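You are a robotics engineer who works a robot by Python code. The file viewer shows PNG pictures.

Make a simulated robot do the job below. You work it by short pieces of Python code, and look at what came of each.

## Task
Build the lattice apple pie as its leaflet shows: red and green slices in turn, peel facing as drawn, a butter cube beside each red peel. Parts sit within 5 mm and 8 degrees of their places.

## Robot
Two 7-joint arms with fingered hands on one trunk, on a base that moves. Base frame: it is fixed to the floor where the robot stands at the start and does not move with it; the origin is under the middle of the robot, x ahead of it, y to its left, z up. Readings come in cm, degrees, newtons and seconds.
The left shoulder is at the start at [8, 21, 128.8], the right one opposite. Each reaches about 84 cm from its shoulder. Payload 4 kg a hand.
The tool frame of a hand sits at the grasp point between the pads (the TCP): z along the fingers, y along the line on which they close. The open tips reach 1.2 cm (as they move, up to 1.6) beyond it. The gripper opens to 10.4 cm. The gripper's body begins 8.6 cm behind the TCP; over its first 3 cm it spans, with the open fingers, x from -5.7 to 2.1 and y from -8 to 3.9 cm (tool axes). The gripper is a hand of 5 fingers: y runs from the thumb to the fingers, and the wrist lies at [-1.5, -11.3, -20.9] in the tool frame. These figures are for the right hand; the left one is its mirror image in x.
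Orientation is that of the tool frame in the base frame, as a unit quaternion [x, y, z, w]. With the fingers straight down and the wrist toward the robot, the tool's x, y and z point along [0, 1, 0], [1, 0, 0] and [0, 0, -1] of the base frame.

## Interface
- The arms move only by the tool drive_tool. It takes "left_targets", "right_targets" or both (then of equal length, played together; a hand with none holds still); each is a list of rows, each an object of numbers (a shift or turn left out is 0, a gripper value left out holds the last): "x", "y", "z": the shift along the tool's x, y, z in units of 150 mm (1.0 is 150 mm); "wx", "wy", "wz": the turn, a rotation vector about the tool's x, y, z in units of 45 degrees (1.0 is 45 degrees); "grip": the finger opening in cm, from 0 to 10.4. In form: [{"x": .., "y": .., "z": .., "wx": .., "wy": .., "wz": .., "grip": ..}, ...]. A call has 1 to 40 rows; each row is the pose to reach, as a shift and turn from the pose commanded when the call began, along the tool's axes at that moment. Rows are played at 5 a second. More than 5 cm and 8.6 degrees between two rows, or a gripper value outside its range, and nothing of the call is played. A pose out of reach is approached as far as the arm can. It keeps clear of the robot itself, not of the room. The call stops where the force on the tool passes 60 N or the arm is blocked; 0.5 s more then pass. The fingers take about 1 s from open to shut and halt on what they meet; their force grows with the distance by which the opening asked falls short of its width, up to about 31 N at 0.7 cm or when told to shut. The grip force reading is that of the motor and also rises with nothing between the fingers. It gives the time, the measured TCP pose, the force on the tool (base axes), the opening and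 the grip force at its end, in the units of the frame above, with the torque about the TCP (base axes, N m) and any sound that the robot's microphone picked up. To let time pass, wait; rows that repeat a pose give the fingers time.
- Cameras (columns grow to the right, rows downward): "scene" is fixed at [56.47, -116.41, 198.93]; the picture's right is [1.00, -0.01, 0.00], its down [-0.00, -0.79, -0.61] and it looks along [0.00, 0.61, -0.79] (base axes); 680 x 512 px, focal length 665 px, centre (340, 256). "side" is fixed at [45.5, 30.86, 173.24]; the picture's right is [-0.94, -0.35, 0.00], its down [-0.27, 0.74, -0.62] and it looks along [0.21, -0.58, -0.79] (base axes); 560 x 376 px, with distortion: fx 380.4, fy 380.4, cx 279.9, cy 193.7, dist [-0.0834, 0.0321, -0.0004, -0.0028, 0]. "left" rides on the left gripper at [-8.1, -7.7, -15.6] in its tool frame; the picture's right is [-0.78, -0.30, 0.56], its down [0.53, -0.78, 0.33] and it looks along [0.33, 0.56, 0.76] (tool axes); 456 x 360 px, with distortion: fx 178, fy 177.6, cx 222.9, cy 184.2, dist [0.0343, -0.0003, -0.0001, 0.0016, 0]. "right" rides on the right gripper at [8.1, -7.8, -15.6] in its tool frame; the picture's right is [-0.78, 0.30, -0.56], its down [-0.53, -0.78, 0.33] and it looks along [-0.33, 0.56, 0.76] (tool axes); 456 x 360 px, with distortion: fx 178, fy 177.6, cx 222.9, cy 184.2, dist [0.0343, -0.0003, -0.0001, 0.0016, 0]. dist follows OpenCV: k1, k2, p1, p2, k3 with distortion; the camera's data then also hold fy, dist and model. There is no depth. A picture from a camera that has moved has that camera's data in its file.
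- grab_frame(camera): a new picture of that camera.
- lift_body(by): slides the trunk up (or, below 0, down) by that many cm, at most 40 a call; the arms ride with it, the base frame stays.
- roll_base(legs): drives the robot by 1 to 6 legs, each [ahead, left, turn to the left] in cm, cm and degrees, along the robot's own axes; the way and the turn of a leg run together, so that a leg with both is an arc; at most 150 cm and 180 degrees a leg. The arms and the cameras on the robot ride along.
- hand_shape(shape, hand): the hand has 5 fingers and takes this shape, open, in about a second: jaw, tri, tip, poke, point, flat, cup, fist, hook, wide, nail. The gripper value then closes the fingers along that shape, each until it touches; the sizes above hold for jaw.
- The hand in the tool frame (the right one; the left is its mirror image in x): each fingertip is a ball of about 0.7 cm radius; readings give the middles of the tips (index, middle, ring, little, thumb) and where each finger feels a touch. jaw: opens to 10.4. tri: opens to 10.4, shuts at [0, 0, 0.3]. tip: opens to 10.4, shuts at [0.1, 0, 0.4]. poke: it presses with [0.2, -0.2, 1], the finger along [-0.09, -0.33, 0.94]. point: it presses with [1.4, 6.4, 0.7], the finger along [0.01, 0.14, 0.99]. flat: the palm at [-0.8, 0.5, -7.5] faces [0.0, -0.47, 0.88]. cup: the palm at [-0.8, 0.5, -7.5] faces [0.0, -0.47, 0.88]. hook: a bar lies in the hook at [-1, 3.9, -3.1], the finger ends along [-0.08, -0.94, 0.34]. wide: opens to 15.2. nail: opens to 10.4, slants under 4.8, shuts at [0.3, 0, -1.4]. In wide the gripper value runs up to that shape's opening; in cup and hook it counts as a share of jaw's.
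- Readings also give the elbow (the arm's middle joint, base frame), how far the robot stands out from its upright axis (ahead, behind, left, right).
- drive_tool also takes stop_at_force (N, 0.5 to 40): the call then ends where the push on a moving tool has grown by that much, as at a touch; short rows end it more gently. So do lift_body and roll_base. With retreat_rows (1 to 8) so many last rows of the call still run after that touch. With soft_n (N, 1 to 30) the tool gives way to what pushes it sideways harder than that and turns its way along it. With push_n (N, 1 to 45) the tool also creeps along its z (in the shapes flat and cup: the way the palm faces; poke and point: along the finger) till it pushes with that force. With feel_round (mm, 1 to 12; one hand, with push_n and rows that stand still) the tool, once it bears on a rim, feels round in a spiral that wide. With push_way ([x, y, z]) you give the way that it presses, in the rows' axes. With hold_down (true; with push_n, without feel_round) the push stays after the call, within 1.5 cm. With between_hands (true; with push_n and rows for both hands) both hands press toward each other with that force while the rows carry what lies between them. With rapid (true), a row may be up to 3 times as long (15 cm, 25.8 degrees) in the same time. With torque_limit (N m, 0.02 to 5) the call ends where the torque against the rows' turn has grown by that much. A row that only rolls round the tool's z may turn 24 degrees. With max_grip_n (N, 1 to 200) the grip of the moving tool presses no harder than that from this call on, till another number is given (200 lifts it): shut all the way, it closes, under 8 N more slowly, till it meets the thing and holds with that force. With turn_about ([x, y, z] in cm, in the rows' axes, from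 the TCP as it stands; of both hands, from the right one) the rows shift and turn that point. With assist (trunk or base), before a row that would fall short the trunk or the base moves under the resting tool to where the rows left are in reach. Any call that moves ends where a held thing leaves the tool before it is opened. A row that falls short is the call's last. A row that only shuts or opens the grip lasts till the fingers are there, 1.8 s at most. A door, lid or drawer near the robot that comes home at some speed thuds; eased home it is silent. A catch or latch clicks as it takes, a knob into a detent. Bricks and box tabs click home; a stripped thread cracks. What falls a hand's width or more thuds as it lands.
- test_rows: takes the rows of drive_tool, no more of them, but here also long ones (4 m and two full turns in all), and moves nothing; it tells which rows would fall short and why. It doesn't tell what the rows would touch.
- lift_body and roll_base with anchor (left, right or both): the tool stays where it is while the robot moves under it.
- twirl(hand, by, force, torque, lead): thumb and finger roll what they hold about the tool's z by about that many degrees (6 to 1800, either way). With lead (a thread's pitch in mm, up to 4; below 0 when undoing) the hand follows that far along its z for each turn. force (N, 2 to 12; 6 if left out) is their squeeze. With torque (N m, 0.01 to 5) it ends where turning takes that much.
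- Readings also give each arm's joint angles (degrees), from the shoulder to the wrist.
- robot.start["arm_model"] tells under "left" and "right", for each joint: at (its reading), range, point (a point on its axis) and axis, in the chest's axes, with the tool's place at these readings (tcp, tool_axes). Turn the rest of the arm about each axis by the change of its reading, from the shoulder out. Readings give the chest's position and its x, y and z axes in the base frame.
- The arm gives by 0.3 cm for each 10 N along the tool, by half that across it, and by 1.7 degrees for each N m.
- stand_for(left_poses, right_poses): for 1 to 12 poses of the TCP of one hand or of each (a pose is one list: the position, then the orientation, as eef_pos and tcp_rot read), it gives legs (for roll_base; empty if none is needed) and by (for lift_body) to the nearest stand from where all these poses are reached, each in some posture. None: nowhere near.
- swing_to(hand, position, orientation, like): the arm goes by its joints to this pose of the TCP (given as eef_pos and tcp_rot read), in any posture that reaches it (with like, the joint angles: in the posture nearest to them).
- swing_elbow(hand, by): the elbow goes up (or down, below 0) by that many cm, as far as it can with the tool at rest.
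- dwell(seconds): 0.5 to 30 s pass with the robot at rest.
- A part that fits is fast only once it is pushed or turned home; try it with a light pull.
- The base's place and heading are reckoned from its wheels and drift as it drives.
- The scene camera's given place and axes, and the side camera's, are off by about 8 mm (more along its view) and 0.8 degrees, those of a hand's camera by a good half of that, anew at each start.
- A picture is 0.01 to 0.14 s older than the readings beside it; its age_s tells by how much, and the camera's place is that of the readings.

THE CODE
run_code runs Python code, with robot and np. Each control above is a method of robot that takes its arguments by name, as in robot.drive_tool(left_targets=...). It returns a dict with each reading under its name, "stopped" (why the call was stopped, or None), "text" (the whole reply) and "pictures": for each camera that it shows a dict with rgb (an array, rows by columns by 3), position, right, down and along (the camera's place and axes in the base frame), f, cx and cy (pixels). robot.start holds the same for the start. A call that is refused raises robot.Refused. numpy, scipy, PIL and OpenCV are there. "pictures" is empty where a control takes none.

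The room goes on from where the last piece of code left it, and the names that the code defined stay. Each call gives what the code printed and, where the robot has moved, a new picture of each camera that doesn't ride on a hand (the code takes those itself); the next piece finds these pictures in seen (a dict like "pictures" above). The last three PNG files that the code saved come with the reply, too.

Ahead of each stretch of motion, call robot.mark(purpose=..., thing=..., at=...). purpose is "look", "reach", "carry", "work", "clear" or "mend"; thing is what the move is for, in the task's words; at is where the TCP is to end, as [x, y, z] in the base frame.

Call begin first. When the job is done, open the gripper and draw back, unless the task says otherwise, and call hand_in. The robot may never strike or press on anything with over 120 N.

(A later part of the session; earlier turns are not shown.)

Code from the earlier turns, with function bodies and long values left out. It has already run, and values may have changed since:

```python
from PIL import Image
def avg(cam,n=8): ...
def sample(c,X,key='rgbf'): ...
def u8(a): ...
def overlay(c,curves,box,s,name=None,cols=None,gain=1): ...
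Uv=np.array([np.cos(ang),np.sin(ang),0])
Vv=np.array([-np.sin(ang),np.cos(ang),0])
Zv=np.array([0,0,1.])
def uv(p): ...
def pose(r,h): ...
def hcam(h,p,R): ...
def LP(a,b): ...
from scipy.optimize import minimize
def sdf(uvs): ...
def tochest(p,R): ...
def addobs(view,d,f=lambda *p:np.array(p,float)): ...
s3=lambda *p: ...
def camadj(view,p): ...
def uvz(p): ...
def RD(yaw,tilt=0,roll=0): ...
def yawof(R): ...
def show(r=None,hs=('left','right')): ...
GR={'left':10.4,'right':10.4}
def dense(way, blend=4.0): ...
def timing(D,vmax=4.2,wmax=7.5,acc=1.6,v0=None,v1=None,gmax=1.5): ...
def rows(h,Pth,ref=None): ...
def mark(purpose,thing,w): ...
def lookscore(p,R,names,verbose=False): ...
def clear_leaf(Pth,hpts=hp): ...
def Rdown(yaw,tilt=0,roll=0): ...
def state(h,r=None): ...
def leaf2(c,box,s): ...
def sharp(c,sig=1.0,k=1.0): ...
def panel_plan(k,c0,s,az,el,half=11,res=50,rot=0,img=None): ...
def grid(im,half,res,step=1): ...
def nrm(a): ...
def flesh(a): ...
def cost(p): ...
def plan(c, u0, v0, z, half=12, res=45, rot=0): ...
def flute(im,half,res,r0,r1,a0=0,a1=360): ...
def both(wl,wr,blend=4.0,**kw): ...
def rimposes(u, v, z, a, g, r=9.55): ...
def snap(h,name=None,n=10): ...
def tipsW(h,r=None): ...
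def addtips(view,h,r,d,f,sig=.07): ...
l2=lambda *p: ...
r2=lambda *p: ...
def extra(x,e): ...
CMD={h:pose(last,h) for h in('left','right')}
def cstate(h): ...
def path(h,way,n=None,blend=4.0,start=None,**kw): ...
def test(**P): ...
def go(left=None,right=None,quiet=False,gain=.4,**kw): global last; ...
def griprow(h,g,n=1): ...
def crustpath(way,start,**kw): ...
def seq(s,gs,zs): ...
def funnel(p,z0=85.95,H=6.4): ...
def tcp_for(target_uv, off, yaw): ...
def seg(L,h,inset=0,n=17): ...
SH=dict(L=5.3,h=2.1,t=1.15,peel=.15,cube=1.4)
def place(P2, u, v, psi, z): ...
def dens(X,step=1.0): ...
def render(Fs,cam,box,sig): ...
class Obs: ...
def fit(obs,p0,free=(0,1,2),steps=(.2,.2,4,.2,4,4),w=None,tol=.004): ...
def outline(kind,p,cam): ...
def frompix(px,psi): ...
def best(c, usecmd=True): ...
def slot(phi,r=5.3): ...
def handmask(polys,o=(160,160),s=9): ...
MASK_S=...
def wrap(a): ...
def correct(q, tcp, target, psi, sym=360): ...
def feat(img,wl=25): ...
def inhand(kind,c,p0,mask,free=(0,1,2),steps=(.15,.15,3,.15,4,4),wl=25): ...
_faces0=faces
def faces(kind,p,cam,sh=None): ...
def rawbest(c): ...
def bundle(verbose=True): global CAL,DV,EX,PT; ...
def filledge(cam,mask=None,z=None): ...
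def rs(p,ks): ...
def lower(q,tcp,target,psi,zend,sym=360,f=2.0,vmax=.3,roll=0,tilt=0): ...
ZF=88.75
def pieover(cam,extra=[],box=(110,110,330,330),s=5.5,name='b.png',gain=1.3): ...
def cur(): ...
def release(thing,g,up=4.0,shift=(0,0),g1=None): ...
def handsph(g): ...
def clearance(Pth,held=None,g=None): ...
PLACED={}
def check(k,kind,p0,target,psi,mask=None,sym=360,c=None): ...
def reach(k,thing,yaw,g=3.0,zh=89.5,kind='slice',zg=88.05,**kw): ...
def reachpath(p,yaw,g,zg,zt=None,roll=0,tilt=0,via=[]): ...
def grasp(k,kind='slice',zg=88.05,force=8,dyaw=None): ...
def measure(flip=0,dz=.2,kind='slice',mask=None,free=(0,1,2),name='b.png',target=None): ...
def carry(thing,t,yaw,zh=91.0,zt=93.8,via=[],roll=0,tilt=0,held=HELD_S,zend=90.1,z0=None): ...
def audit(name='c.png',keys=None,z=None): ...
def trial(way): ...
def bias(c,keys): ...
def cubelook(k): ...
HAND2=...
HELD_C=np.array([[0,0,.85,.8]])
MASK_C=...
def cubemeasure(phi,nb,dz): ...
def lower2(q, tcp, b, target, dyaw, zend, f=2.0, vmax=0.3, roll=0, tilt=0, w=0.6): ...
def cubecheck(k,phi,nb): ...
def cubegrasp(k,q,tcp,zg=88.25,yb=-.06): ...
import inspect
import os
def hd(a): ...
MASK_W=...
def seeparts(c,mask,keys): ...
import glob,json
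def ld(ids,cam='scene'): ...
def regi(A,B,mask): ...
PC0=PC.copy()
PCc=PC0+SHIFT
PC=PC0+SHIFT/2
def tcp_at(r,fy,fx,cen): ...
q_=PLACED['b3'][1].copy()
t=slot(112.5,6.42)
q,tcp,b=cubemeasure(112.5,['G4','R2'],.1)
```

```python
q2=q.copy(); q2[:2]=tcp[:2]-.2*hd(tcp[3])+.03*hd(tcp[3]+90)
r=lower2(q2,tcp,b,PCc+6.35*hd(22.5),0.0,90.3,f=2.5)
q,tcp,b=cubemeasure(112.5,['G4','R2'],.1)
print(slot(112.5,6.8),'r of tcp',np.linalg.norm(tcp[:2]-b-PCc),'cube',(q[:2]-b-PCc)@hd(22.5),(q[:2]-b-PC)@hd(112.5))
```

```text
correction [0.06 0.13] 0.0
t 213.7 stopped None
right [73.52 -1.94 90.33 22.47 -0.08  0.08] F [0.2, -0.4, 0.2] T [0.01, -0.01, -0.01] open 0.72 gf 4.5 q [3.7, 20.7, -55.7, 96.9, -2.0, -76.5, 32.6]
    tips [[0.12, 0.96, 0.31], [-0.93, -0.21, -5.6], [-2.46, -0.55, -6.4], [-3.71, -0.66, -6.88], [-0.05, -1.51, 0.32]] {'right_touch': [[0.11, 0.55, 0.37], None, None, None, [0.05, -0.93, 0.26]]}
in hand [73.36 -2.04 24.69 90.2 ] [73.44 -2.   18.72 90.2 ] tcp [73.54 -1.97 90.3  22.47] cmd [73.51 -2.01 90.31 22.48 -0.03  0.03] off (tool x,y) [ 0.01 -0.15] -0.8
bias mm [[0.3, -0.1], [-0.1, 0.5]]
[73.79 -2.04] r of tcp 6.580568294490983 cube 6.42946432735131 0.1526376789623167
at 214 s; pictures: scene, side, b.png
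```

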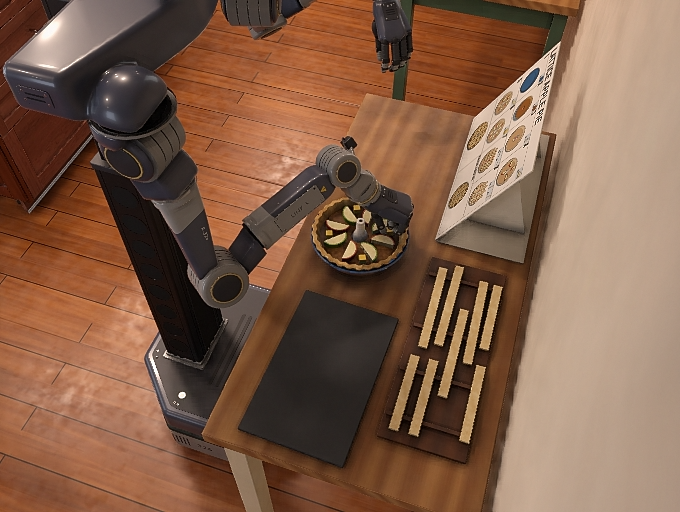

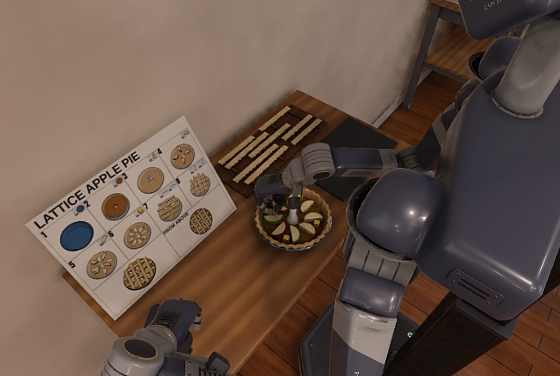

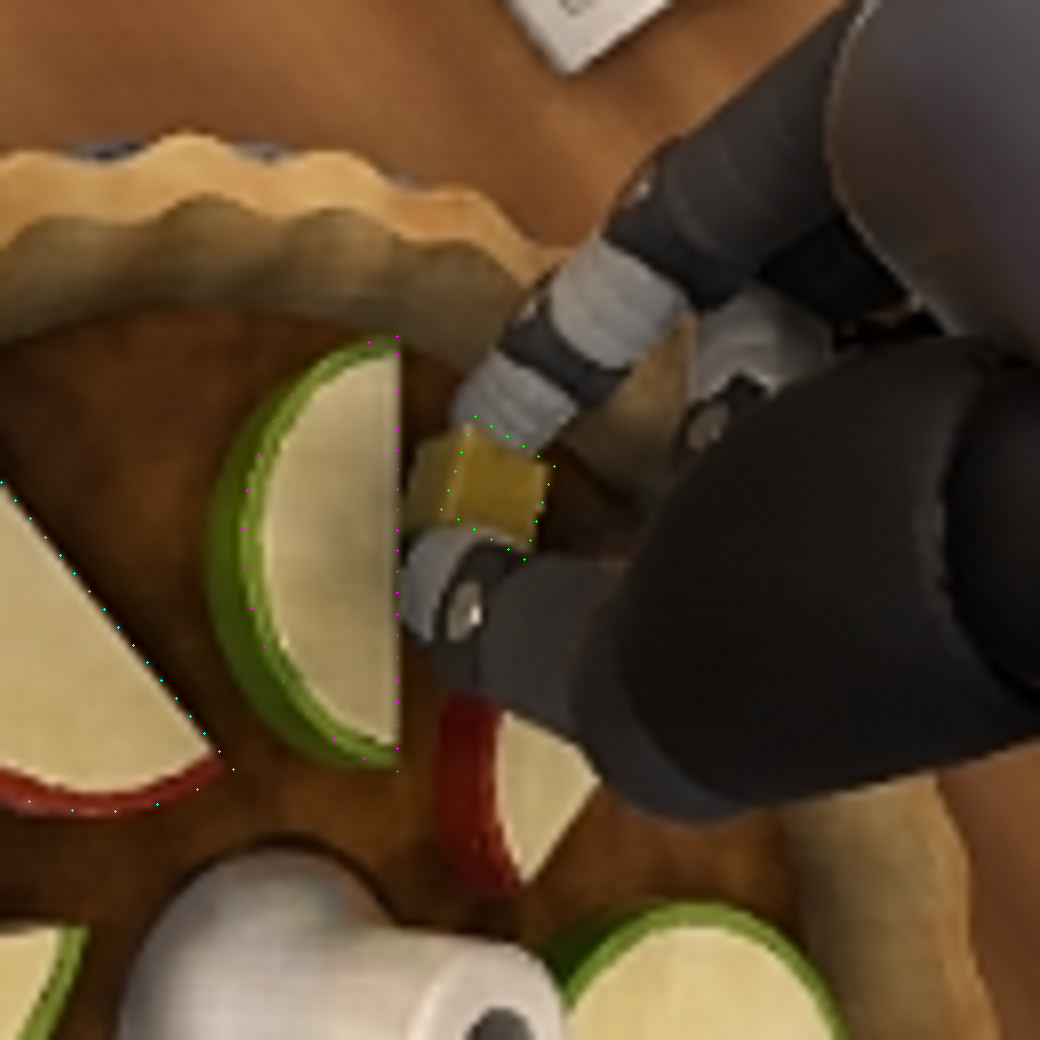

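```python
s=cur(); e=s.copy(); e[:2]+=-.12*hd(112.5); e[4:6]=0; e[3]=22.5
mark('clear','butter cube',[e[0],e[1],92.4])
def rz(e,dz,g,dy=0): w=e.copy(); w[2]+=dz; w[:2]+=dy*hd(e[3]); return np.r_[w,g]
r=go(right=np.array([rz(e,0,0),rz(e,.12,1.45),rz(e,.4,1.45),rz(e,1.1,1.45),rz(e,2.1,1.45)]))
c=snap('right',n=10); p,R,cam=best(c)
tg=np.r_[slot(112.5,6.8),112.5,ZF+1.39]; PLACED['b4']=('cube',tg-np.r_[.35*hd(22.5),0,0],tg)
o=seeparts(c,MASK_C,['b4','G4','R2','R4'])
overlay(cam,[outline('cube',tg,cam),outline('cube',o['b4'],cam)]+[outline('slice',PLACED[k][1],cam) for k in('R2','G4','R4')],(160,160,290,290),8,'b.png',gain=1.4)
```

```text
t 215.2 stopped None
right [73.46 -2.16 92.49 22.47 -0.08  0.08] F [-0.4, 0.4, 1.0] T [0.01, 0.02, 0.04] open 1.59 gf 0.2 q [4.2, 23.2, -56.5, 99.5, -0.1, -80.4, 33.2]
    tips [[0.09, 1.45, 0.45], [-0.95, -0.4, -4.95], [-2.52, -0.61, -5.7], [-3.58, -0.79, -6.31], [-0.07, -1.51, 0.28]] {}
b4 moved mm [-0.1  1. ] [0.4 0.8] deg 2.9 2.4
G4 moved mm [0.2 0.7] [0.7 0.6] deg -0.2 -0.4
R2 moved mm [0.  1.2] [0.1 1.3] deg -0.3 -0.3
R4 moved mm [0.6 0.1] [ 0.4 -0.1] deg -0.5 -0.7
at 215 s; pictures: scene, side, b.png
```

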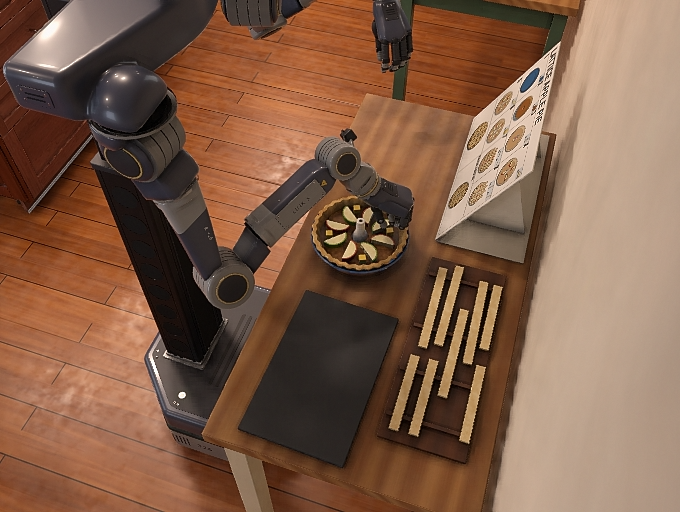

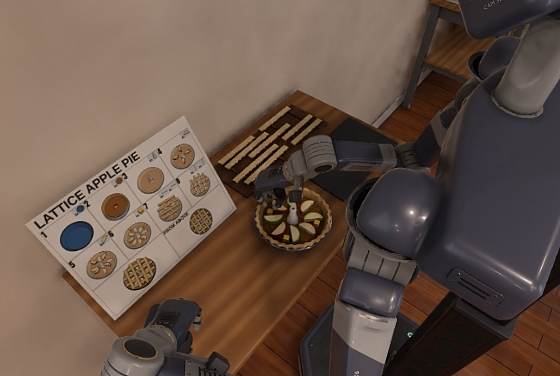

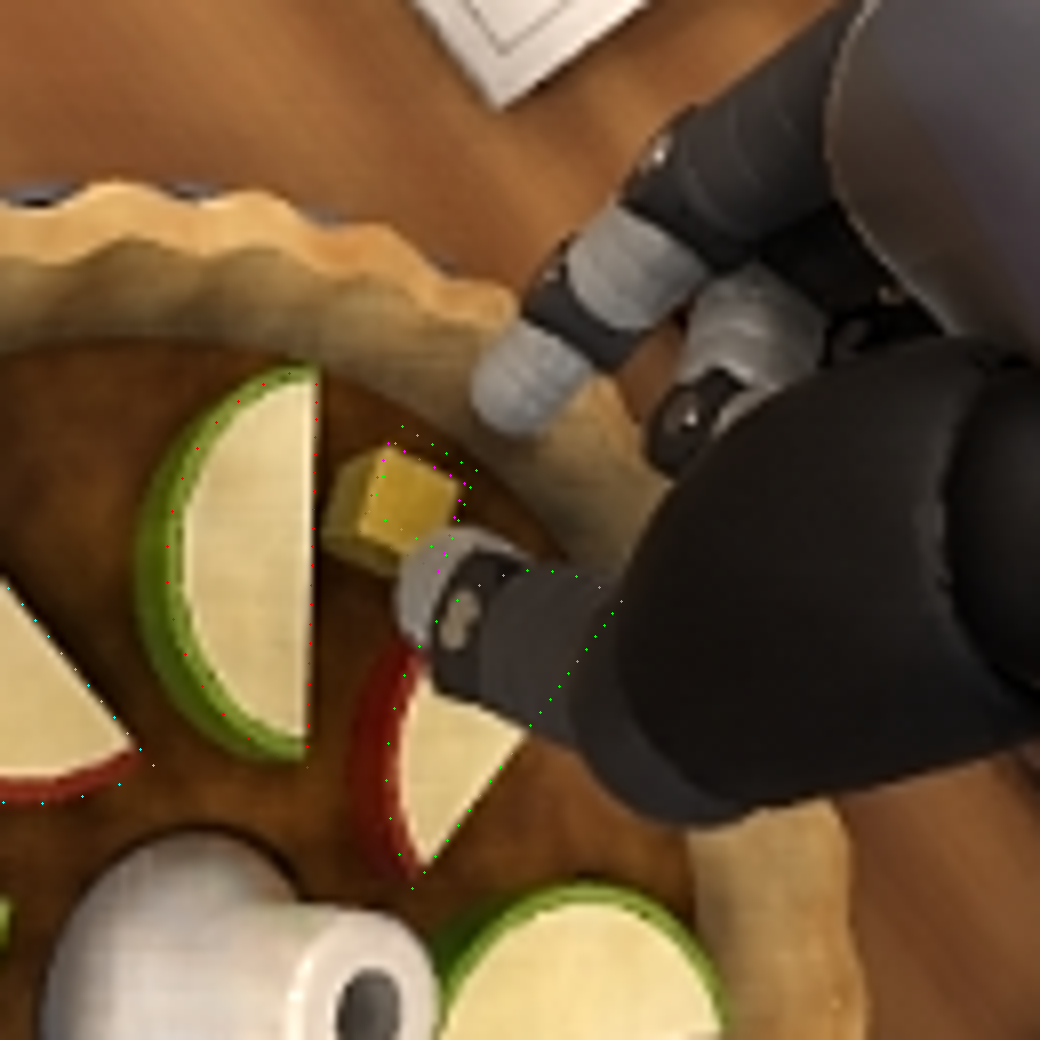

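```python
bb=np.array([.04,.06]); q_=o['b4'].copy(); q_[:2]-=bb; PLACED['b4']=('cube',q_,tg); print((q_[:2]-PC)@hd(22.5),(q_[:2]-PC)@hd(112.5))
d=hd(22.5); x=hd(112.5); s=cur(); tcp=uvz(p)[:2]-bb; base=.5*(s[:2]-tcp)
A_=PC+d*(4.9+3.8)-x*.03+base; B_=PC+d*(6.8-.695-.76+3.8)-x*.03+base; print(s,A_,B_)
m1=s[:2]+(A_-s[:2])*.4; m2=s[:2]+(A_-s[:2])*.8
Pth=np.array([[*m1,92.4,22.5,0,0,3.6],[*m2,92.2,22.5,0,0,5.4],[*A_,91.7,22.5,0,0,6],[*A_,91.1,22.5,0,0,6],[*A_,90.55,22.5,0,0,6],[*A_,90.24,22.5,0,0,6],[*(.5*(A_+B_)),90.2,22.5,0,0,6],[*B_,90.2,22.5,0,0,6],[*B_,90.2,22.5,0,0,6]])
print(clearance(Pth)); tr=test(right=Pth); assert 'every row' in tr['text']
mark('work','butter cube',[*B_,90.2]); r=go(right=Pth,stop_at_force=3.5)
c=snap('right',n=8); p,R,cam=best(c); print(uvz(p))
o=seeparts(c,MASK_W,['b4','G4','R4','R2'])
overlay(cam,[outline('cube',PLACED['b4'][2],cam)]+[outline('slice',PLACED[k][1],cam) for k in('R2','G4','R4')],(130,170,290,330),7,'b.png',gain=1.4)
```

```text
6.439233921031192 0.0335446485464237
[73.52 -2.14 92.44 22.49 -0.03  0.03] [75.58 -1.33] [75.99 -1.16]
[1.81 0.55]
every row is in reach
t 217.6 stopped None
right [76.04 -1.09 90.24 22.63  0.08 -0.08] F [-0.3, -0.4, 0.0] T [0.0, 0.02, 0.02] open 5.91 gf 0.0 q [1.7, 26.1, -55.0, 91.4, 1.6, -74.8, 34.0]
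    tips [[0.05, 3.7, 0.39], [-0.9, -0.37, -4.73], [-2.47, -0.66, -5.65], [-3.71, -0.83, -6.15], [-0.08, -3.81, 0.28]] {}
[76.03 -1.03 90.3 ]
b4 moved mm [3.8 3.5] [4.2 3.4] deg 0.8 0.6
G4 moved mm [0.1 1. ] [0.4 1. ] deg -0.1 -0.4
R4 moved mm [0.8 0.2] [0.5 0.4] deg -1.1 -0.4
R2 moved mm [-0.1  1.4] [-0.1  1.5] deg -0.3 -0.4
at 218 s; pictures: scene, side, b.png
```

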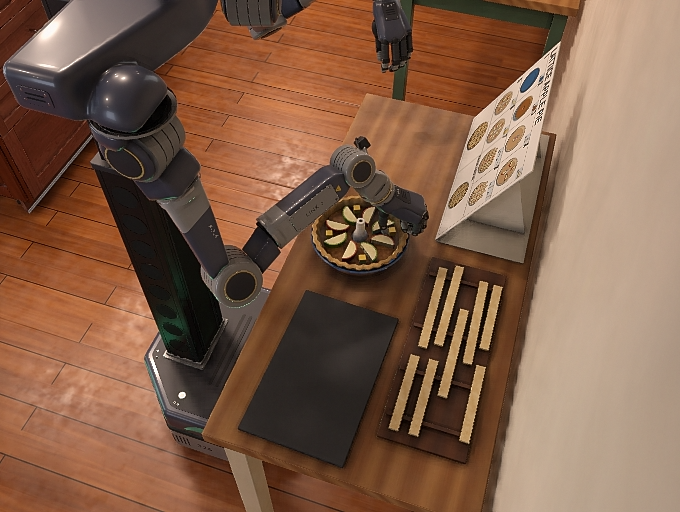

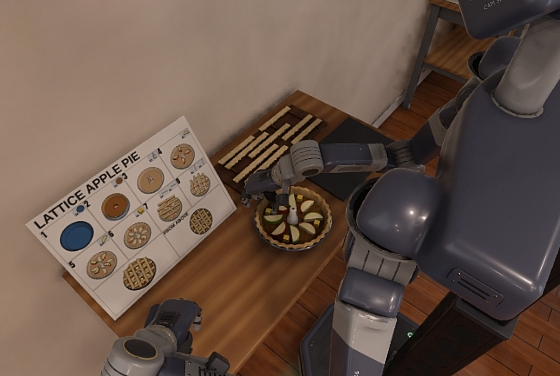

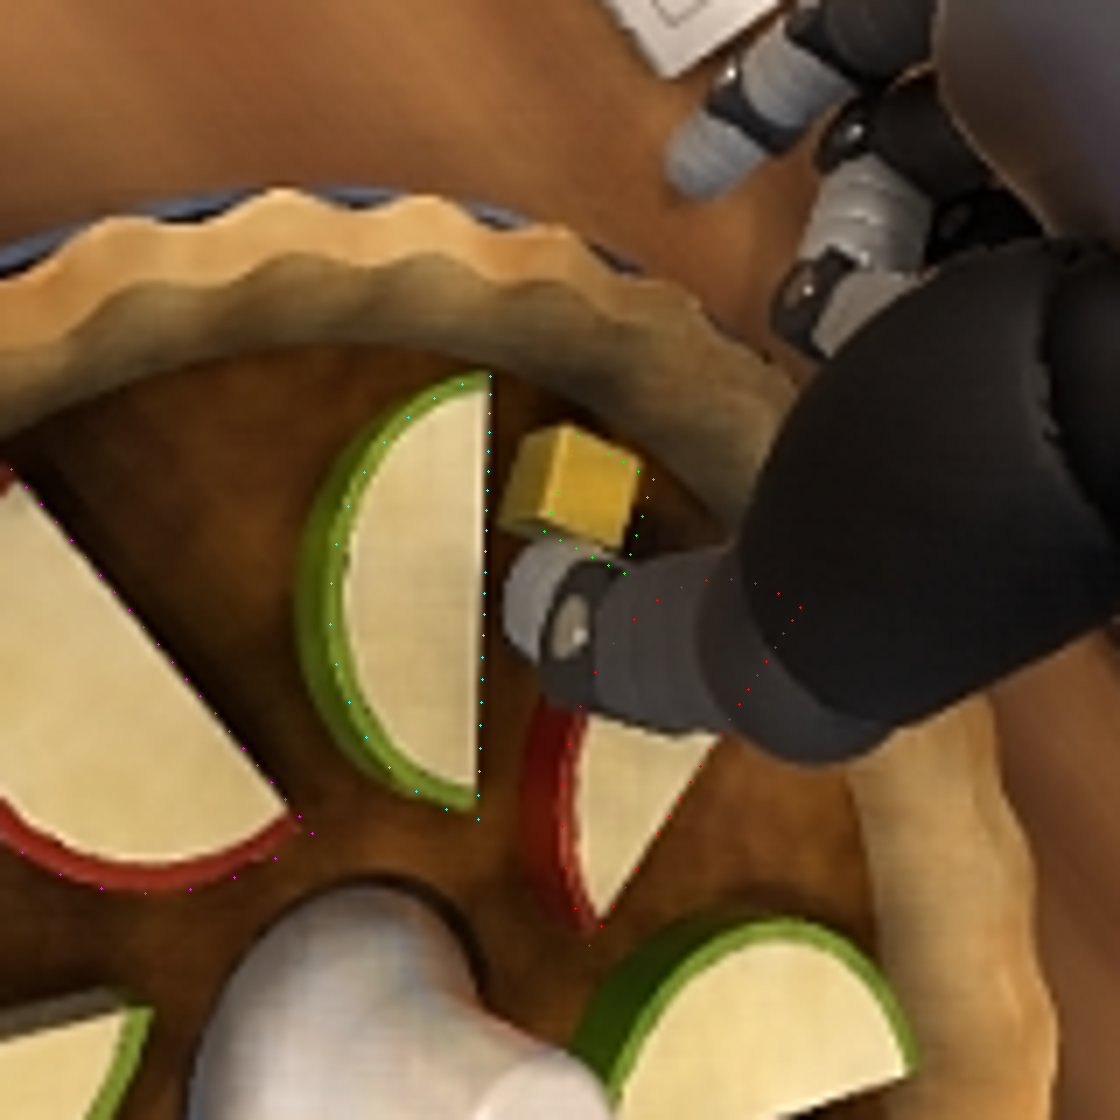

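```python
q_=PLACED['b4'][1].copy(); q_[:2]+=[.36,.265]; q_[2]+=.7; PLACED['b4']=('cube',q_,PLACED['b4'][2])
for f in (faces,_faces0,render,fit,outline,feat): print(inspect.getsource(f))
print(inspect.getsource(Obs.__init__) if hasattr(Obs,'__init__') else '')
print([m for m in dir(Obs) if not m.startswith('__')]); 
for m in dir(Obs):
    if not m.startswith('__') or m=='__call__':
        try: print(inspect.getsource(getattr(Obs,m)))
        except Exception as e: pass
Sc=avg('scene',12); Sp=avg('side',12); cs=camadj(('scene',Sc,0),CAL); cd=camadj(('side',Sp,0),CAL)
def planr(c,u0,u1,v0,v1,z,res=28):
    uu=u1-(np.arange(int((u1-u0)*res))+.5)/res; vv=v1-(np.arange(int((v1-v0)*res))+.5)/res; V_,U_=np.meshgrid(vv,uu)
    return sample(c,U_[...,None]*Uv+V_[...,None]*Vv+z*Zv)
Image.fromarray(np.vstack([u8(planr(cs,82,103,-49,0,88.2)*1.15),u8(planr(cd,82,103,-49,0,88.2)*1.5)])).save('a.png')
```

```text
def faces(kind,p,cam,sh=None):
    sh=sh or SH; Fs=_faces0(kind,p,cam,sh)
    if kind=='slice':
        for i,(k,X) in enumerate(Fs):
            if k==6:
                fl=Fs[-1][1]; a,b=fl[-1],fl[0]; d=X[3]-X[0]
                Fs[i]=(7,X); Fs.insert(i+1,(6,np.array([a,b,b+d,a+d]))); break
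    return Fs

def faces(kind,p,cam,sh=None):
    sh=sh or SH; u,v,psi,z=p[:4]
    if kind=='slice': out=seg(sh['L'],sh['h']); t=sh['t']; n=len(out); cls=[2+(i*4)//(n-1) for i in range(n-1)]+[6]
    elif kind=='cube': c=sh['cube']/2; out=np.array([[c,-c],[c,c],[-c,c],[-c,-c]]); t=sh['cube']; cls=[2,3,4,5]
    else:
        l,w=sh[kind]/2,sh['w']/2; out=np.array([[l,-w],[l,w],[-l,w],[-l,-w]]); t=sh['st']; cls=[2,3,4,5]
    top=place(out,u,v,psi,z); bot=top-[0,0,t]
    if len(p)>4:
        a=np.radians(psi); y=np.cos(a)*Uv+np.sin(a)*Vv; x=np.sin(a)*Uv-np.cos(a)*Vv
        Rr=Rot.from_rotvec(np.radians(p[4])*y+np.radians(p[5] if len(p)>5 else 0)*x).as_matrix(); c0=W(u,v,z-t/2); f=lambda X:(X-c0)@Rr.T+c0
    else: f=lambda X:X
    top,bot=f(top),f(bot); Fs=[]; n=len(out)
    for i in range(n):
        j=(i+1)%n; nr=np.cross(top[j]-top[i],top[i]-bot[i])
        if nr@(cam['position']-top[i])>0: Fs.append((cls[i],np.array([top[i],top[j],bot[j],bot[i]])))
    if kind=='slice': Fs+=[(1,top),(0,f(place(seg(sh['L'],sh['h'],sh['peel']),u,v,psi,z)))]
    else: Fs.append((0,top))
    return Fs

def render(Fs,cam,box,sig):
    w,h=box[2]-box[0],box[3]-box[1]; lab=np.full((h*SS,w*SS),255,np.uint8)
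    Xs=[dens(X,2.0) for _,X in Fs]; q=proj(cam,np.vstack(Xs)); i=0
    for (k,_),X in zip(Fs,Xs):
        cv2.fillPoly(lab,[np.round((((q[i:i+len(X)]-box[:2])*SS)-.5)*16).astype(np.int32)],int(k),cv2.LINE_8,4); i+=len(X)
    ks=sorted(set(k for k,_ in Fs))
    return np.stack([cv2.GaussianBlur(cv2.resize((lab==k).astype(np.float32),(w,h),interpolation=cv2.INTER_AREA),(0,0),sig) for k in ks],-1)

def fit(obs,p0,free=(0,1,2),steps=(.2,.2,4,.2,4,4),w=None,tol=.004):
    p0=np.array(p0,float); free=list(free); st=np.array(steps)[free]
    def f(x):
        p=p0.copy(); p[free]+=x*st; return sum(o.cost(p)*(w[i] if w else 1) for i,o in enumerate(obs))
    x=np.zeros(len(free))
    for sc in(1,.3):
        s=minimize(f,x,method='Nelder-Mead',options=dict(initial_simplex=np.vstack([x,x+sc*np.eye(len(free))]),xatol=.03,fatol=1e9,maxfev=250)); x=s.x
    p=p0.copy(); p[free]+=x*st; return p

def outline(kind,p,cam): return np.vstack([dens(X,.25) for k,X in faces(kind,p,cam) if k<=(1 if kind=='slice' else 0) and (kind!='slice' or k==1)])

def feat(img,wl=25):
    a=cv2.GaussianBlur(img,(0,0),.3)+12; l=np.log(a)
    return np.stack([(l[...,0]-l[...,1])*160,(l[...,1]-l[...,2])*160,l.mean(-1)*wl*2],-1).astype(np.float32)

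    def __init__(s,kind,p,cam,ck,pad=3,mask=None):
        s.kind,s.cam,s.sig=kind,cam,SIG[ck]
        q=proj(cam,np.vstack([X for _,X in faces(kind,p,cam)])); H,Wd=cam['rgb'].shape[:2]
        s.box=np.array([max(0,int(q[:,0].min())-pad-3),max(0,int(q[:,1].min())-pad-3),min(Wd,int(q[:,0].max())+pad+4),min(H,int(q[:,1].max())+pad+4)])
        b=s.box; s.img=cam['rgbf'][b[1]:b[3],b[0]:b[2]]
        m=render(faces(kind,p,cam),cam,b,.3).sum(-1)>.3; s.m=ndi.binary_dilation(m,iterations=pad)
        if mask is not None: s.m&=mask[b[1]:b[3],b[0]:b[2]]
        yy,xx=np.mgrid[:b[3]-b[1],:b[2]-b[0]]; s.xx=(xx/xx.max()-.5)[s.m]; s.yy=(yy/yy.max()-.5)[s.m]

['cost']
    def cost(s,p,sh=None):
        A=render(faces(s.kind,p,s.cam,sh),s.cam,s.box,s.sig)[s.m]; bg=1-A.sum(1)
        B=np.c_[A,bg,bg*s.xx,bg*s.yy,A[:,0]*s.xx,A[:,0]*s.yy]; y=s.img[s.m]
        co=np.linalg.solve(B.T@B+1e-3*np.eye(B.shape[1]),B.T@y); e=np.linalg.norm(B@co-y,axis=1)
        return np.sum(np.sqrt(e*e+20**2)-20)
at 218 s; pictures: a.png
```

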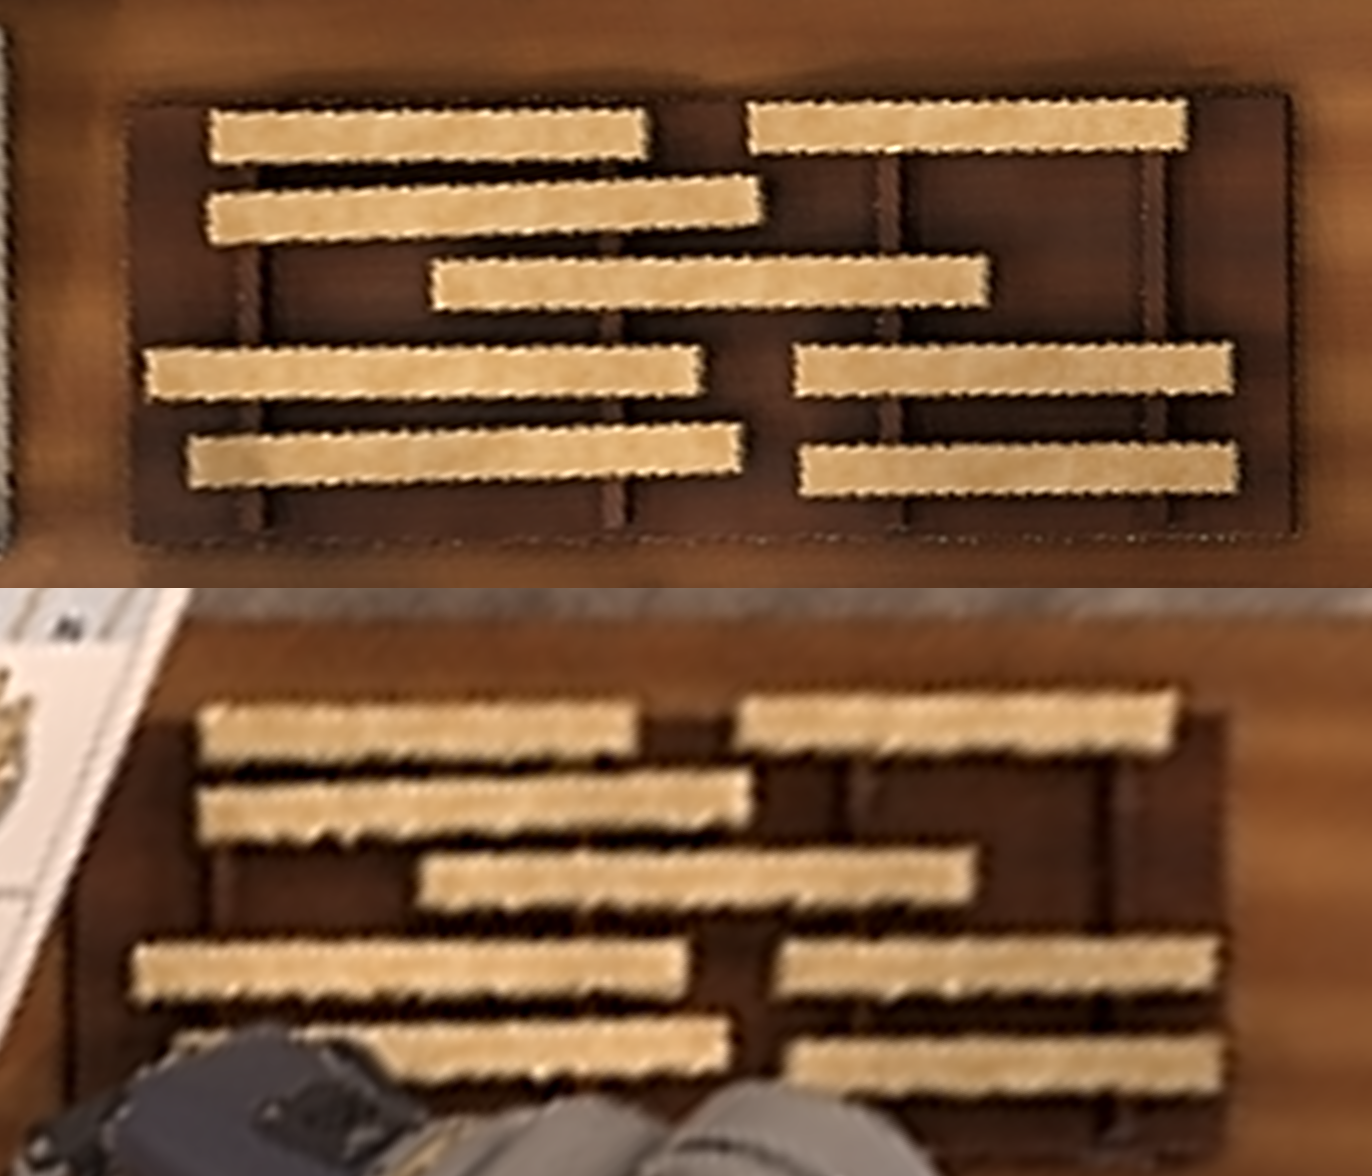

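```python
SH.update(long=19.5,short=15.45,w=1.7,st=.5)
KIND={f's{i}':('long' if i<=4 else 'short') for i in range(1,9)}
E_={'s1':((86.47,-6.65),(87.09,-26.24)),'s2':((89.69,-5.16),(89.84,-24.78)),'s3':((92.82,-15.42),(93.04,-35.01)),'s4':((95.24,-7.42),(95.88,-26.99)),'s5':((98.15,-7.47),(98.29,-22.95)),'s6':((86.21,-28.47),(86.34,-43.95)),'s7':((89.75,-28.33),(89.92,-43.73)),'s8':((98.53,-26.66),(98.61,-42.09))}
ST={}
for k,(a,b_) in E_.items():
    a,b_=np.array(a),np.array(b_); e=b_-a; ST[k]=np.r_[(a+b_)/2,np.degrees(np.arctan2(e[0],-e[1])),88.1]
def stobs(k): return [Obs(KIND[k],ST[k],cs,'scene',pad=2)]+([Obs(KIND[k],ST[k],cd,'side',pad=1)] if k!='s1' else [])
for it in range(2):
    for k in ST:
        ST[k]=fit(stobs(k),ST[k],free=(0,1,2,3) if k!='s1' else (0,1,2),steps=(.15,.15,.7,.15,1,1))
    ST['s1'][3]=np.mean([ST[k][3] for k in ST if k!='s1'])
    OB_={k:stobs(k) for k in ST}
    def f(x):
        sh=dict(SH,long=x[0],short=x[1],w=x[2],st=x[3]); return sum(o.cost(ST[k],sh) for k in ST for o in OB_[k])
    x0=np.array([SH['long'],SH['short'],SH['w'],SH['st']]); s_=minimize(f,x0,method='Nelder-Mead',options=dict(initial_simplex=np.vstack([x0,x0+.12*np.eye(4)]),xatol=.01,fatol=1e9,maxfev=120))
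    SH.update(long=s_.x[0],short=s_.x[1],w=s_.x[2],st=s_.x[3]); print(s_.x)
for k in ST: print(k,ST[k].round(2))
# earlier hand pictures that saw the board from near
rs_=sorted([f for f in os.listdir('pics') if f.endswith('_right.json')],key=lambda f:int(f.split('_')[0])); seenb={}
for f_ in rs_:
    j=json.load(open('pics/'+f_)); key=tuple(np.round(j['position'],0))
    seenb.setdefault(key,[]).append(f_.split('_')[0])
print(len(seenb)); print(open('pics/'+rs_[-1]).read())
```

```text
[19.52 15.45  1.7   0.48]
[19.52 15.45  1.7   0.48]
s1 [ 86.72 -16.38   1.49  88.  ]
s2 [ 89.67 -14.86   0.41  87.99]
s3 [ 92.92 -25.12   0.46  88.05]
s4 [ 95.56 -17.03   2.06  88.01]
s5 [ 98.18 -15.16   0.39  88.07]
s6 [ 86.21 -36.17   0.49  87.98]
s7 [ 89.78 -35.95   0.45  87.98]
s8 [ 98.54 -34.3    0.41  87.96]
62
{"position": [63.48, -17.51, 105.99], "right": [0.3516, -0.7525, 0.5569], "down": [-0.7363, -0.5897, -0.3318], "along": [0.5781, -0.2933, -0.7614], "f": 178.0, "cx": 222.9, "cy": 184.2, "fy": 177.6, "dist": [0.0343, -0.0003, -0.0001, 0.0016, 0], "model": "radial", "age_s": 0.024}
at 218 s; pictures: none, as the robot has not moved
```

```python
for k in ST: ST[k][3]=88.0
def heldstrip(kind,off):
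    xs=np.linspace(-SH[kind]/2,SH[kind]/2,33)+off
    return np.array([[x_,y_,.45,.3] for x_ in xs for y_ in(-.6,.6)])
def pinchat(q,off,dy): return q[:2]-off*hd(q[2]+90)-dy*hd(q[2])
def stripreach(k,off,dy,g,zh=89.7,zt=None,via=[]):
    q=ST[k]; t=pinchat(q,off,dy); Pth=reachpath(t,q[2],g,zh,zt=zt,via=via); cl=clearance(Pth); print('rows',len(Pth),'clearance',cl)
    tr=robot.test_rows(right_targets=rows('right',Pth,CMD['right']))
    if 'every row is in reach' not in tr['text'] or cl.min()<.5: print(tr['text']); raise RuntimeError('not played')
    mark('reach','pastry strip',[*t,88.2]); go(right=Pth)
def striplook(k,others=[],mask=None):
    c=snap('right',n=10); out=[]
    for wl in(None,50):
        q,tcp,cam=inhand(KIND[k],c,ST[k],HAND2 if mask is None else mask,wl=wl,steps=(.12,.12,.6,.1,1,1)); out.append(q)
    print('seen',out,'known',ST[k],'tcp',tcp); q=np.mean(out,0)
    overlay(cam,[outline(KIND[k],q,cam)]+[outline(KIND[j],ST[j],cam) for j in others],(100,120,340,300),5,'a.png',gain=1.3); return q,tcp,c
s=cur(); b0=s[:2]-d*.18
mark('clear','butter cube',[*b0,93.5])
r=go(right=np.array([[*b0,90.4,22.5,0,0,6],[*b0,91.2,22.5,0,0,6],[*b0,92.5,22.5,0,0,6],[*b0,93.5,22.5,0,0,6]]))
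stripreach('s6',0,.1,2.4)
q,tcp,c=striplook('s6',['s7','s1','s2','s3'])
```

```text
t 219.0 stopped None
right [75.82 -1.15 93.65 22.63 -0.    0.  ] F [-0.2, 0.7, -0.5] T [0.02, 0.01, -0.01] open 5.91 gf 0.0 q [0.3, 29.0, -53.4, 95.0, 3.5, -80.6, 34.1]
    tips [[0.05, 3.7, 0.39], [-0.9, -0.37, -4.73], [-2.47, -0.66, -5.65], [-3.71, -0.83, -6.15], [-0.08, -3.81, 0.28]] {}
rows 12 clearance [3.   1.94]
t 222.2 stopped None
right [ 85.97 -36.3   89.82   0.52   0.39  -0.14] F [-0.5, -0.5, -1.0] T [0.04, -0.02, 0.0] open 2.21 gf 0.1 q [41.7, 24.6, -37.6, 86.7, 17.1, -69.4, -2.9]
    tips [[0.0, 1.95, 0.42], [-0.9, -0.37, -4.73], [-2.46, -0.67, -5.43], [-3.71, -0.83, -6.15], [-0.04, -2.11, 0.3]] {}
seen [array([ 86.14, -36.13,   0.57,  88.  ]), array([ 86.15, -36.1 ,   0.48,  88.  ])] known [ 86.21 -36.17   0.49  88.  ] tcp [ 86.   -36.26  89.83   0.54]
at 222 s; pictures: scene, side, a.png
```

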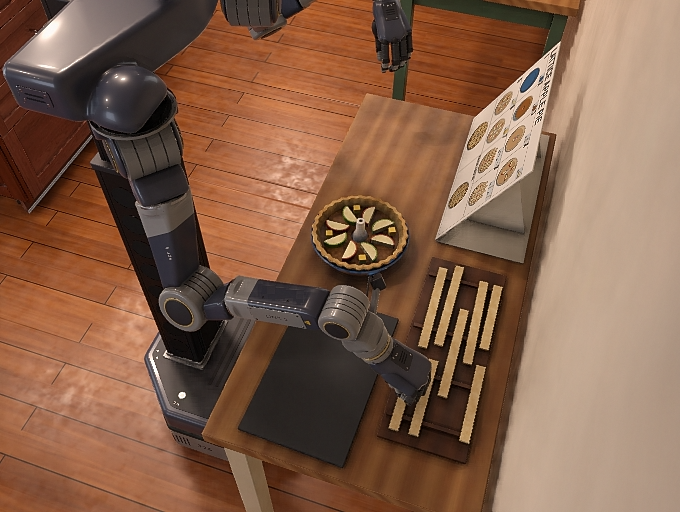

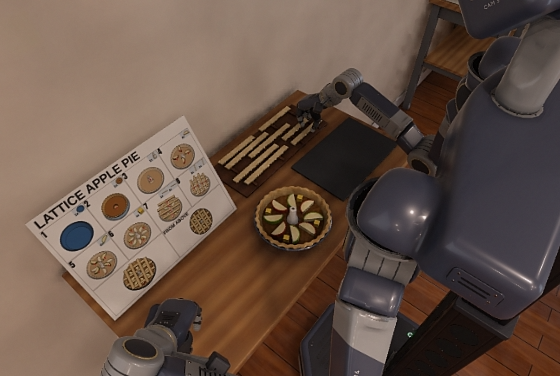

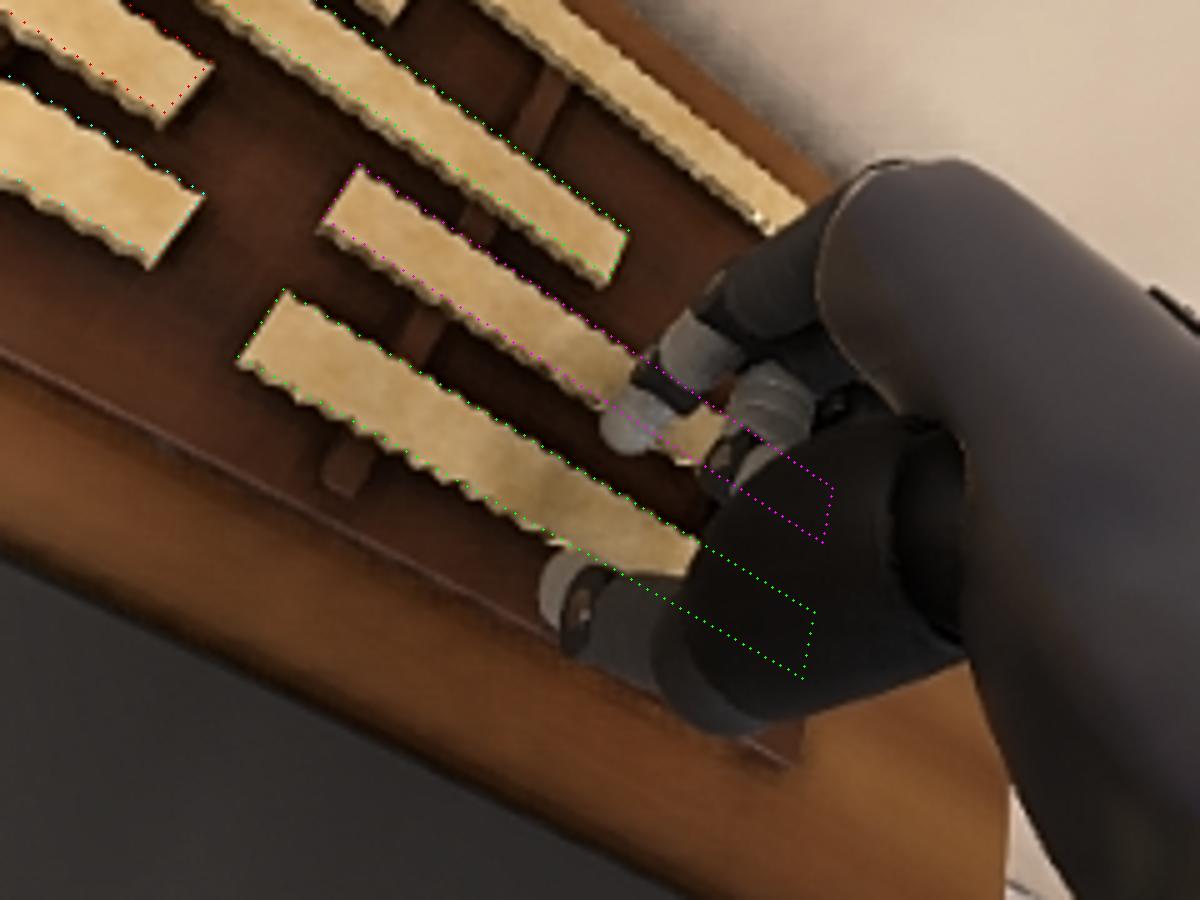

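```python
p,R,cam=best(c); Sc=avg('scene',8); Sp=avg('side',8); cs=camadj(('scene',Sc,0),CAL); cd=camadj(('side',Sp,0),CAL)
for k in('s1','s2','s4','s3','s5'):
    ob=[Obs(KIND[k],ST[k],cam,'right',pad=2,mask=HAND2),Obs(KIND[k],ST[k],cs,'scene',pad=2),Obs(KIND[k],ST[k],cd,'side',pad=1)]
    qq=fit(ob,ST[k],free=(0,1,2,3),steps=(.1,.1,.5,.1,1,1)); print(k,qq.round(2),ST[k].round(2))
ks=('s6','s7','s1','s2','s3'); QQ={k:inhand(KIND[k],c,ST[k],HAND2,wl=None,steps=(.1,.1,.5,.1,1,1))[0] for k in ks}
for it in range(2):
    OB_={k:Obs(KIND[k],QQ[k],cam,'right',pad=2,mask=HAND2) for k in ks}
    def f(x): sh=dict(SH,w=x[0],st=x[1]); return sum(OB_[k].cost(QQ[k]+[x[2],0,0,0],sh) for k in ks)
    x0=np.array([SH['w'],SH['st'],0]); s_=minimize(f,x0,method='Nelder-Mead',options=dict(initial_simplex=np.vstack([x0,x0+.1*np.eye(3)]),xatol=.01,fatol=1e9,maxfev=120)); print(s_.x)
overlay(cam,[np.zeros((1,3))],(130,140,240,240),10,'a.png',gain=1.2)
audit()
```

```text
s1 [ 86.69 -16.33   1.55  87.86] [ 86.72 -16.38   1.49  88.  ]
s2 [ 89.65 -14.84   0.55  87.86] [ 89.67 -14.86   0.41  88.  ]
s4 [ 95.57 -17.08   2.12  87.8 ] [ 95.56 -17.03   2.06  88.  ]
s3 [ 92.91 -25.02   0.62  87.84] [ 92.92 -25.12   0.46  88.  ]
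s5 [ 98.2  -15.02   0.66  87.82] [ 98.18 -15.16   0.39  88.  ]
[1.68 0.43 0.01]
[1.68 0.43 0.01]
R3 hand [-1.8  0.1 -2.5] scene [-2.   0.  -2.6] side [-1.4 -0.5 -3.7]
R4 hand [-0.3  0.2  0.2] scene [-0.3 -0.1  0.3] side [-0.   0.  -0.3]
R2 hand [ 0.   0.9 -0.5] scene [-0.6  0.9 -1.6] side [-0.6  1.4 -0.9]
R1 hand [ 1.1 -0.9  1.7] scene [ 0.6 -1.   1. ] side [ 0.8 -0.8  0.9]
G3 hand [-1.3 -0.   2.5] scene [-1.7 -0.4  2.7] side [-4.7  3.7  0.7]
G4 hand [-1.   0.6  0.1] scene [-1.2  0.5  0.6] side [-1.1  0.9 -1.3]
G1 hand [ 0.4 -0.1  2.7] scene [ 1.  -1.   4.2] side [0.8 0.2 2.3]
G2 hand [-1.6  1.1  1.7] scene [-1.1  0.8  1.1] side [-1.2  0.7  1.2]
b1 hand [ 0.1 -1.   1. ] scene [-0.3 -1.5  1.3] side [-1.3 -1.4  2.2]
b2 hand [-1.   0.3  2.4] scene [-1.1 -0.3  3.2] side [-1.9  1.   5.6]
b3 hand [ 1.4  1.9 -1.1] scene [1.  1.9 1.5] side [ 0.7  2.  -1. ]
b4 hand [0.1 1.6 3.3] scene [0.4 1.5 4.3] side [0.5 0.2 4.8]
at 222 s; pictures: a.png, c.png
```

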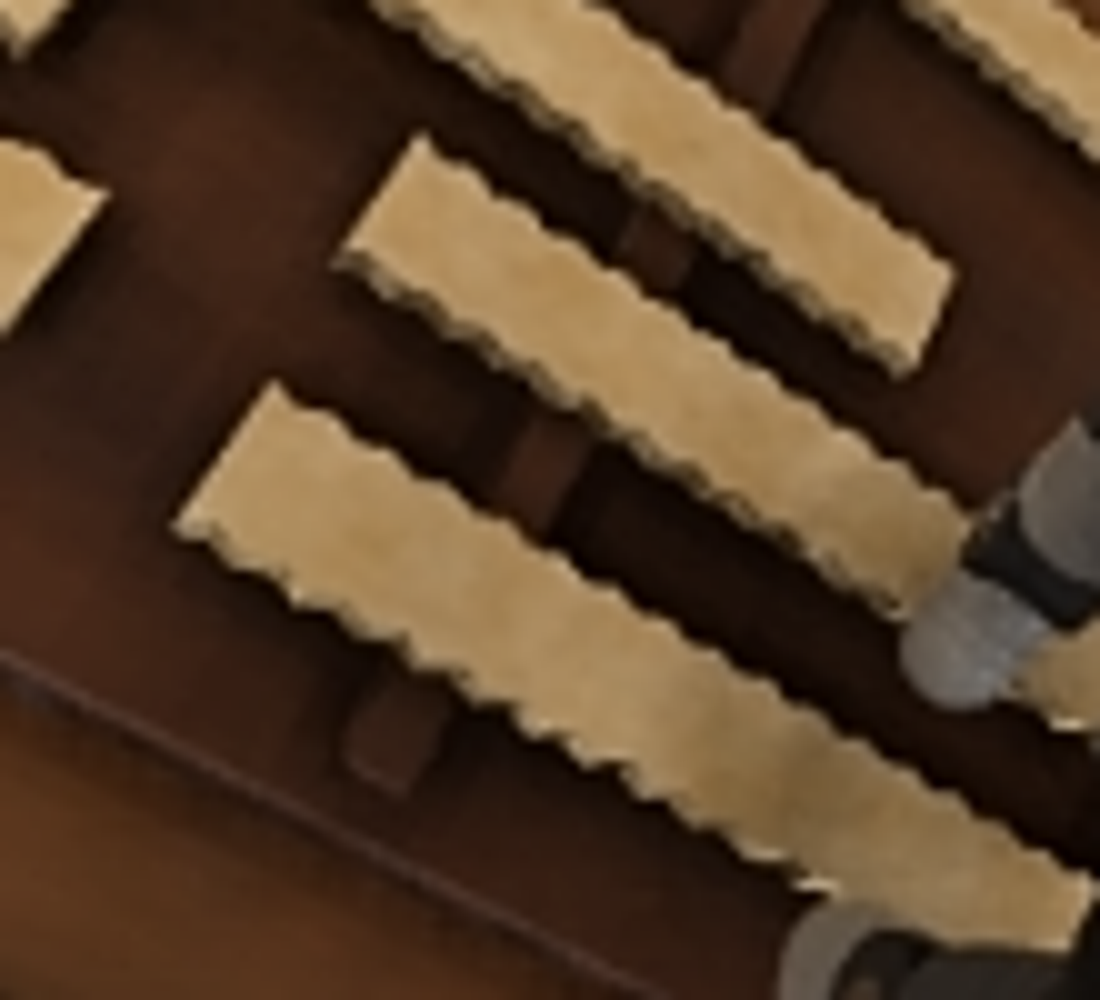

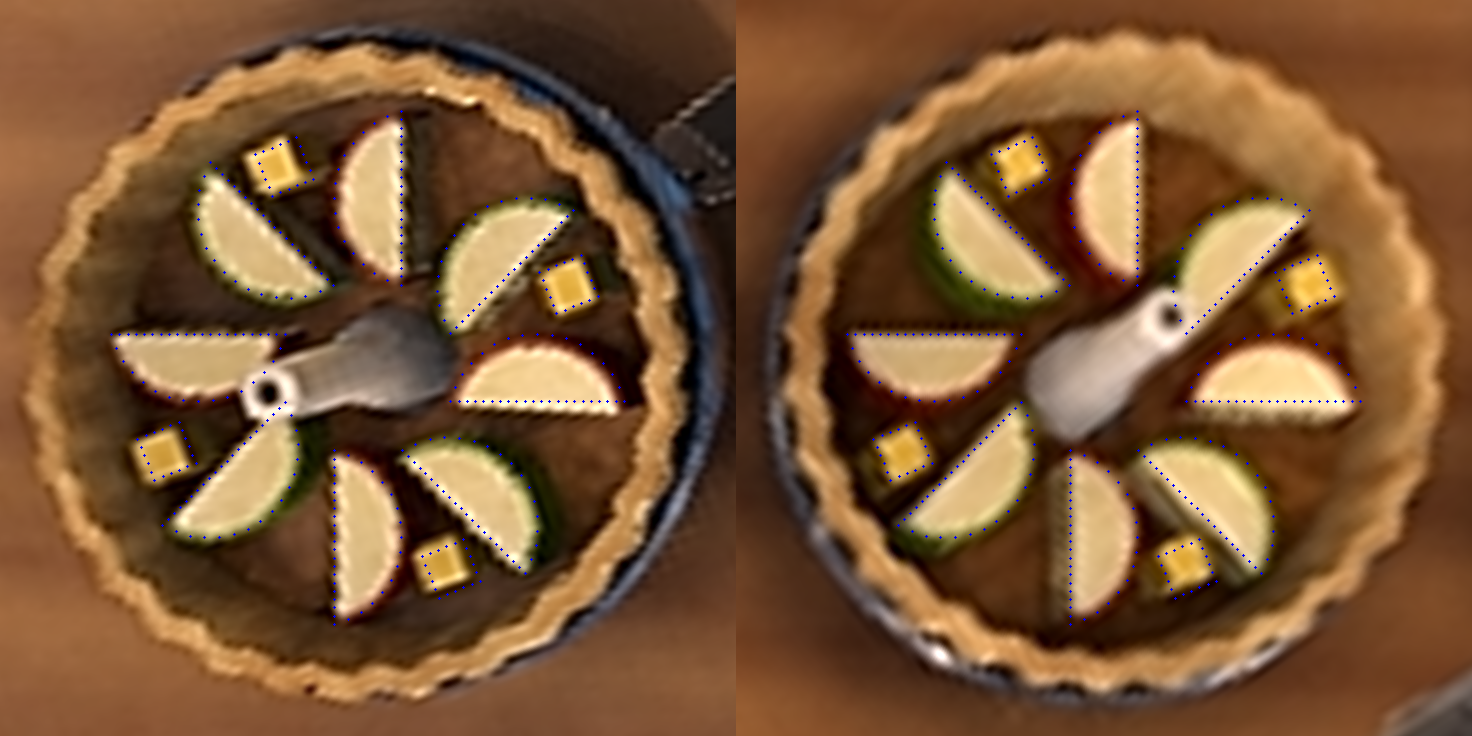

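```python
SH.update(w=1.68,st=.43); ZST=87.92
for k in ST: ST[k][3]=ZST
def stripgrasp(k,q,tcp,off,dy,zg=88.14,force=9,w=.7,dyaw=None):
    s=cur(); qq=w*q+(1-w)*ST[k]; tg=pinchat(qq,off,dy); ref=.7*tcp[:3]+.3*s[:3]; end=s.copy(); end[:3]+=np.r_[tg,zg]-ref; end[3]+=qq[2]-(.6*tcp[3]+.4*s[3]); end[4:6]=0
    m1=end.copy(); m1[2]=s[2]+(end[2]-s[2])*.3; m2=end.copy(); m2[2]=s[2]+(end[2]-s[2])*.7; g=GR['right']; print('move',(end-s).round(2))
    return go(right=np.array([np.r_[m1,g],np.r_[m2,g],np.r_[end,g],np.r_[end,g],np.r_[end,0]]),max_grip_n=force)
q=inhand('short',c,ST['s6'],HAND2,wl=None,steps=(.1,.1,.5,.1,1,1))[0]; print(q)
r=stripgrasp('s6',q,tcp,0,.05)
c=snap('right',n=8); q,tcp,cam=inhand('short',c,ST['s6'],MASK_S,wl=None,steps=(.1,.1,.5,.1,1,1)); print(q,tcp)
overlay(cam,[outline('short',q,cam),outline('short',ST['s7'],cam)],(120,140,300,280),6,'a.png',gain=1.3)
```

```text
[ 86.16 -36.21   0.35  87.92]
move [ 0.11  0.05 -1.67 -0.13 -0.15  0.06]
t 224.4 stopped None
right [ 86.22 -36.07  88.07   0.52  -0.07   0.09] F [0.3, 0.4, 0.7] T [0.01, 0.05, 0.01] open 1.17 gf 9.2 q [41.5, 23.2, -37.7, 84.5, 16.7, -65.8, -3.6]
    tips [[0.1, 1.32, 0.38], [-0.8, -0.35, -5.37], [-2.51, -0.74, -6.12], [-3.56, -0.85, -6.68], [0.02, -1.39, 0.31]] {'right_touch': [[0.04, 0.98, 0.37], None, None, None, [0.02, -0.89, 0.31]]}
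[ 86.22 -36.06   3.39  87.92] [ 86.13 -36.06  88.13   0.55]
at 224 s; pictures: scene, side, a.png
```

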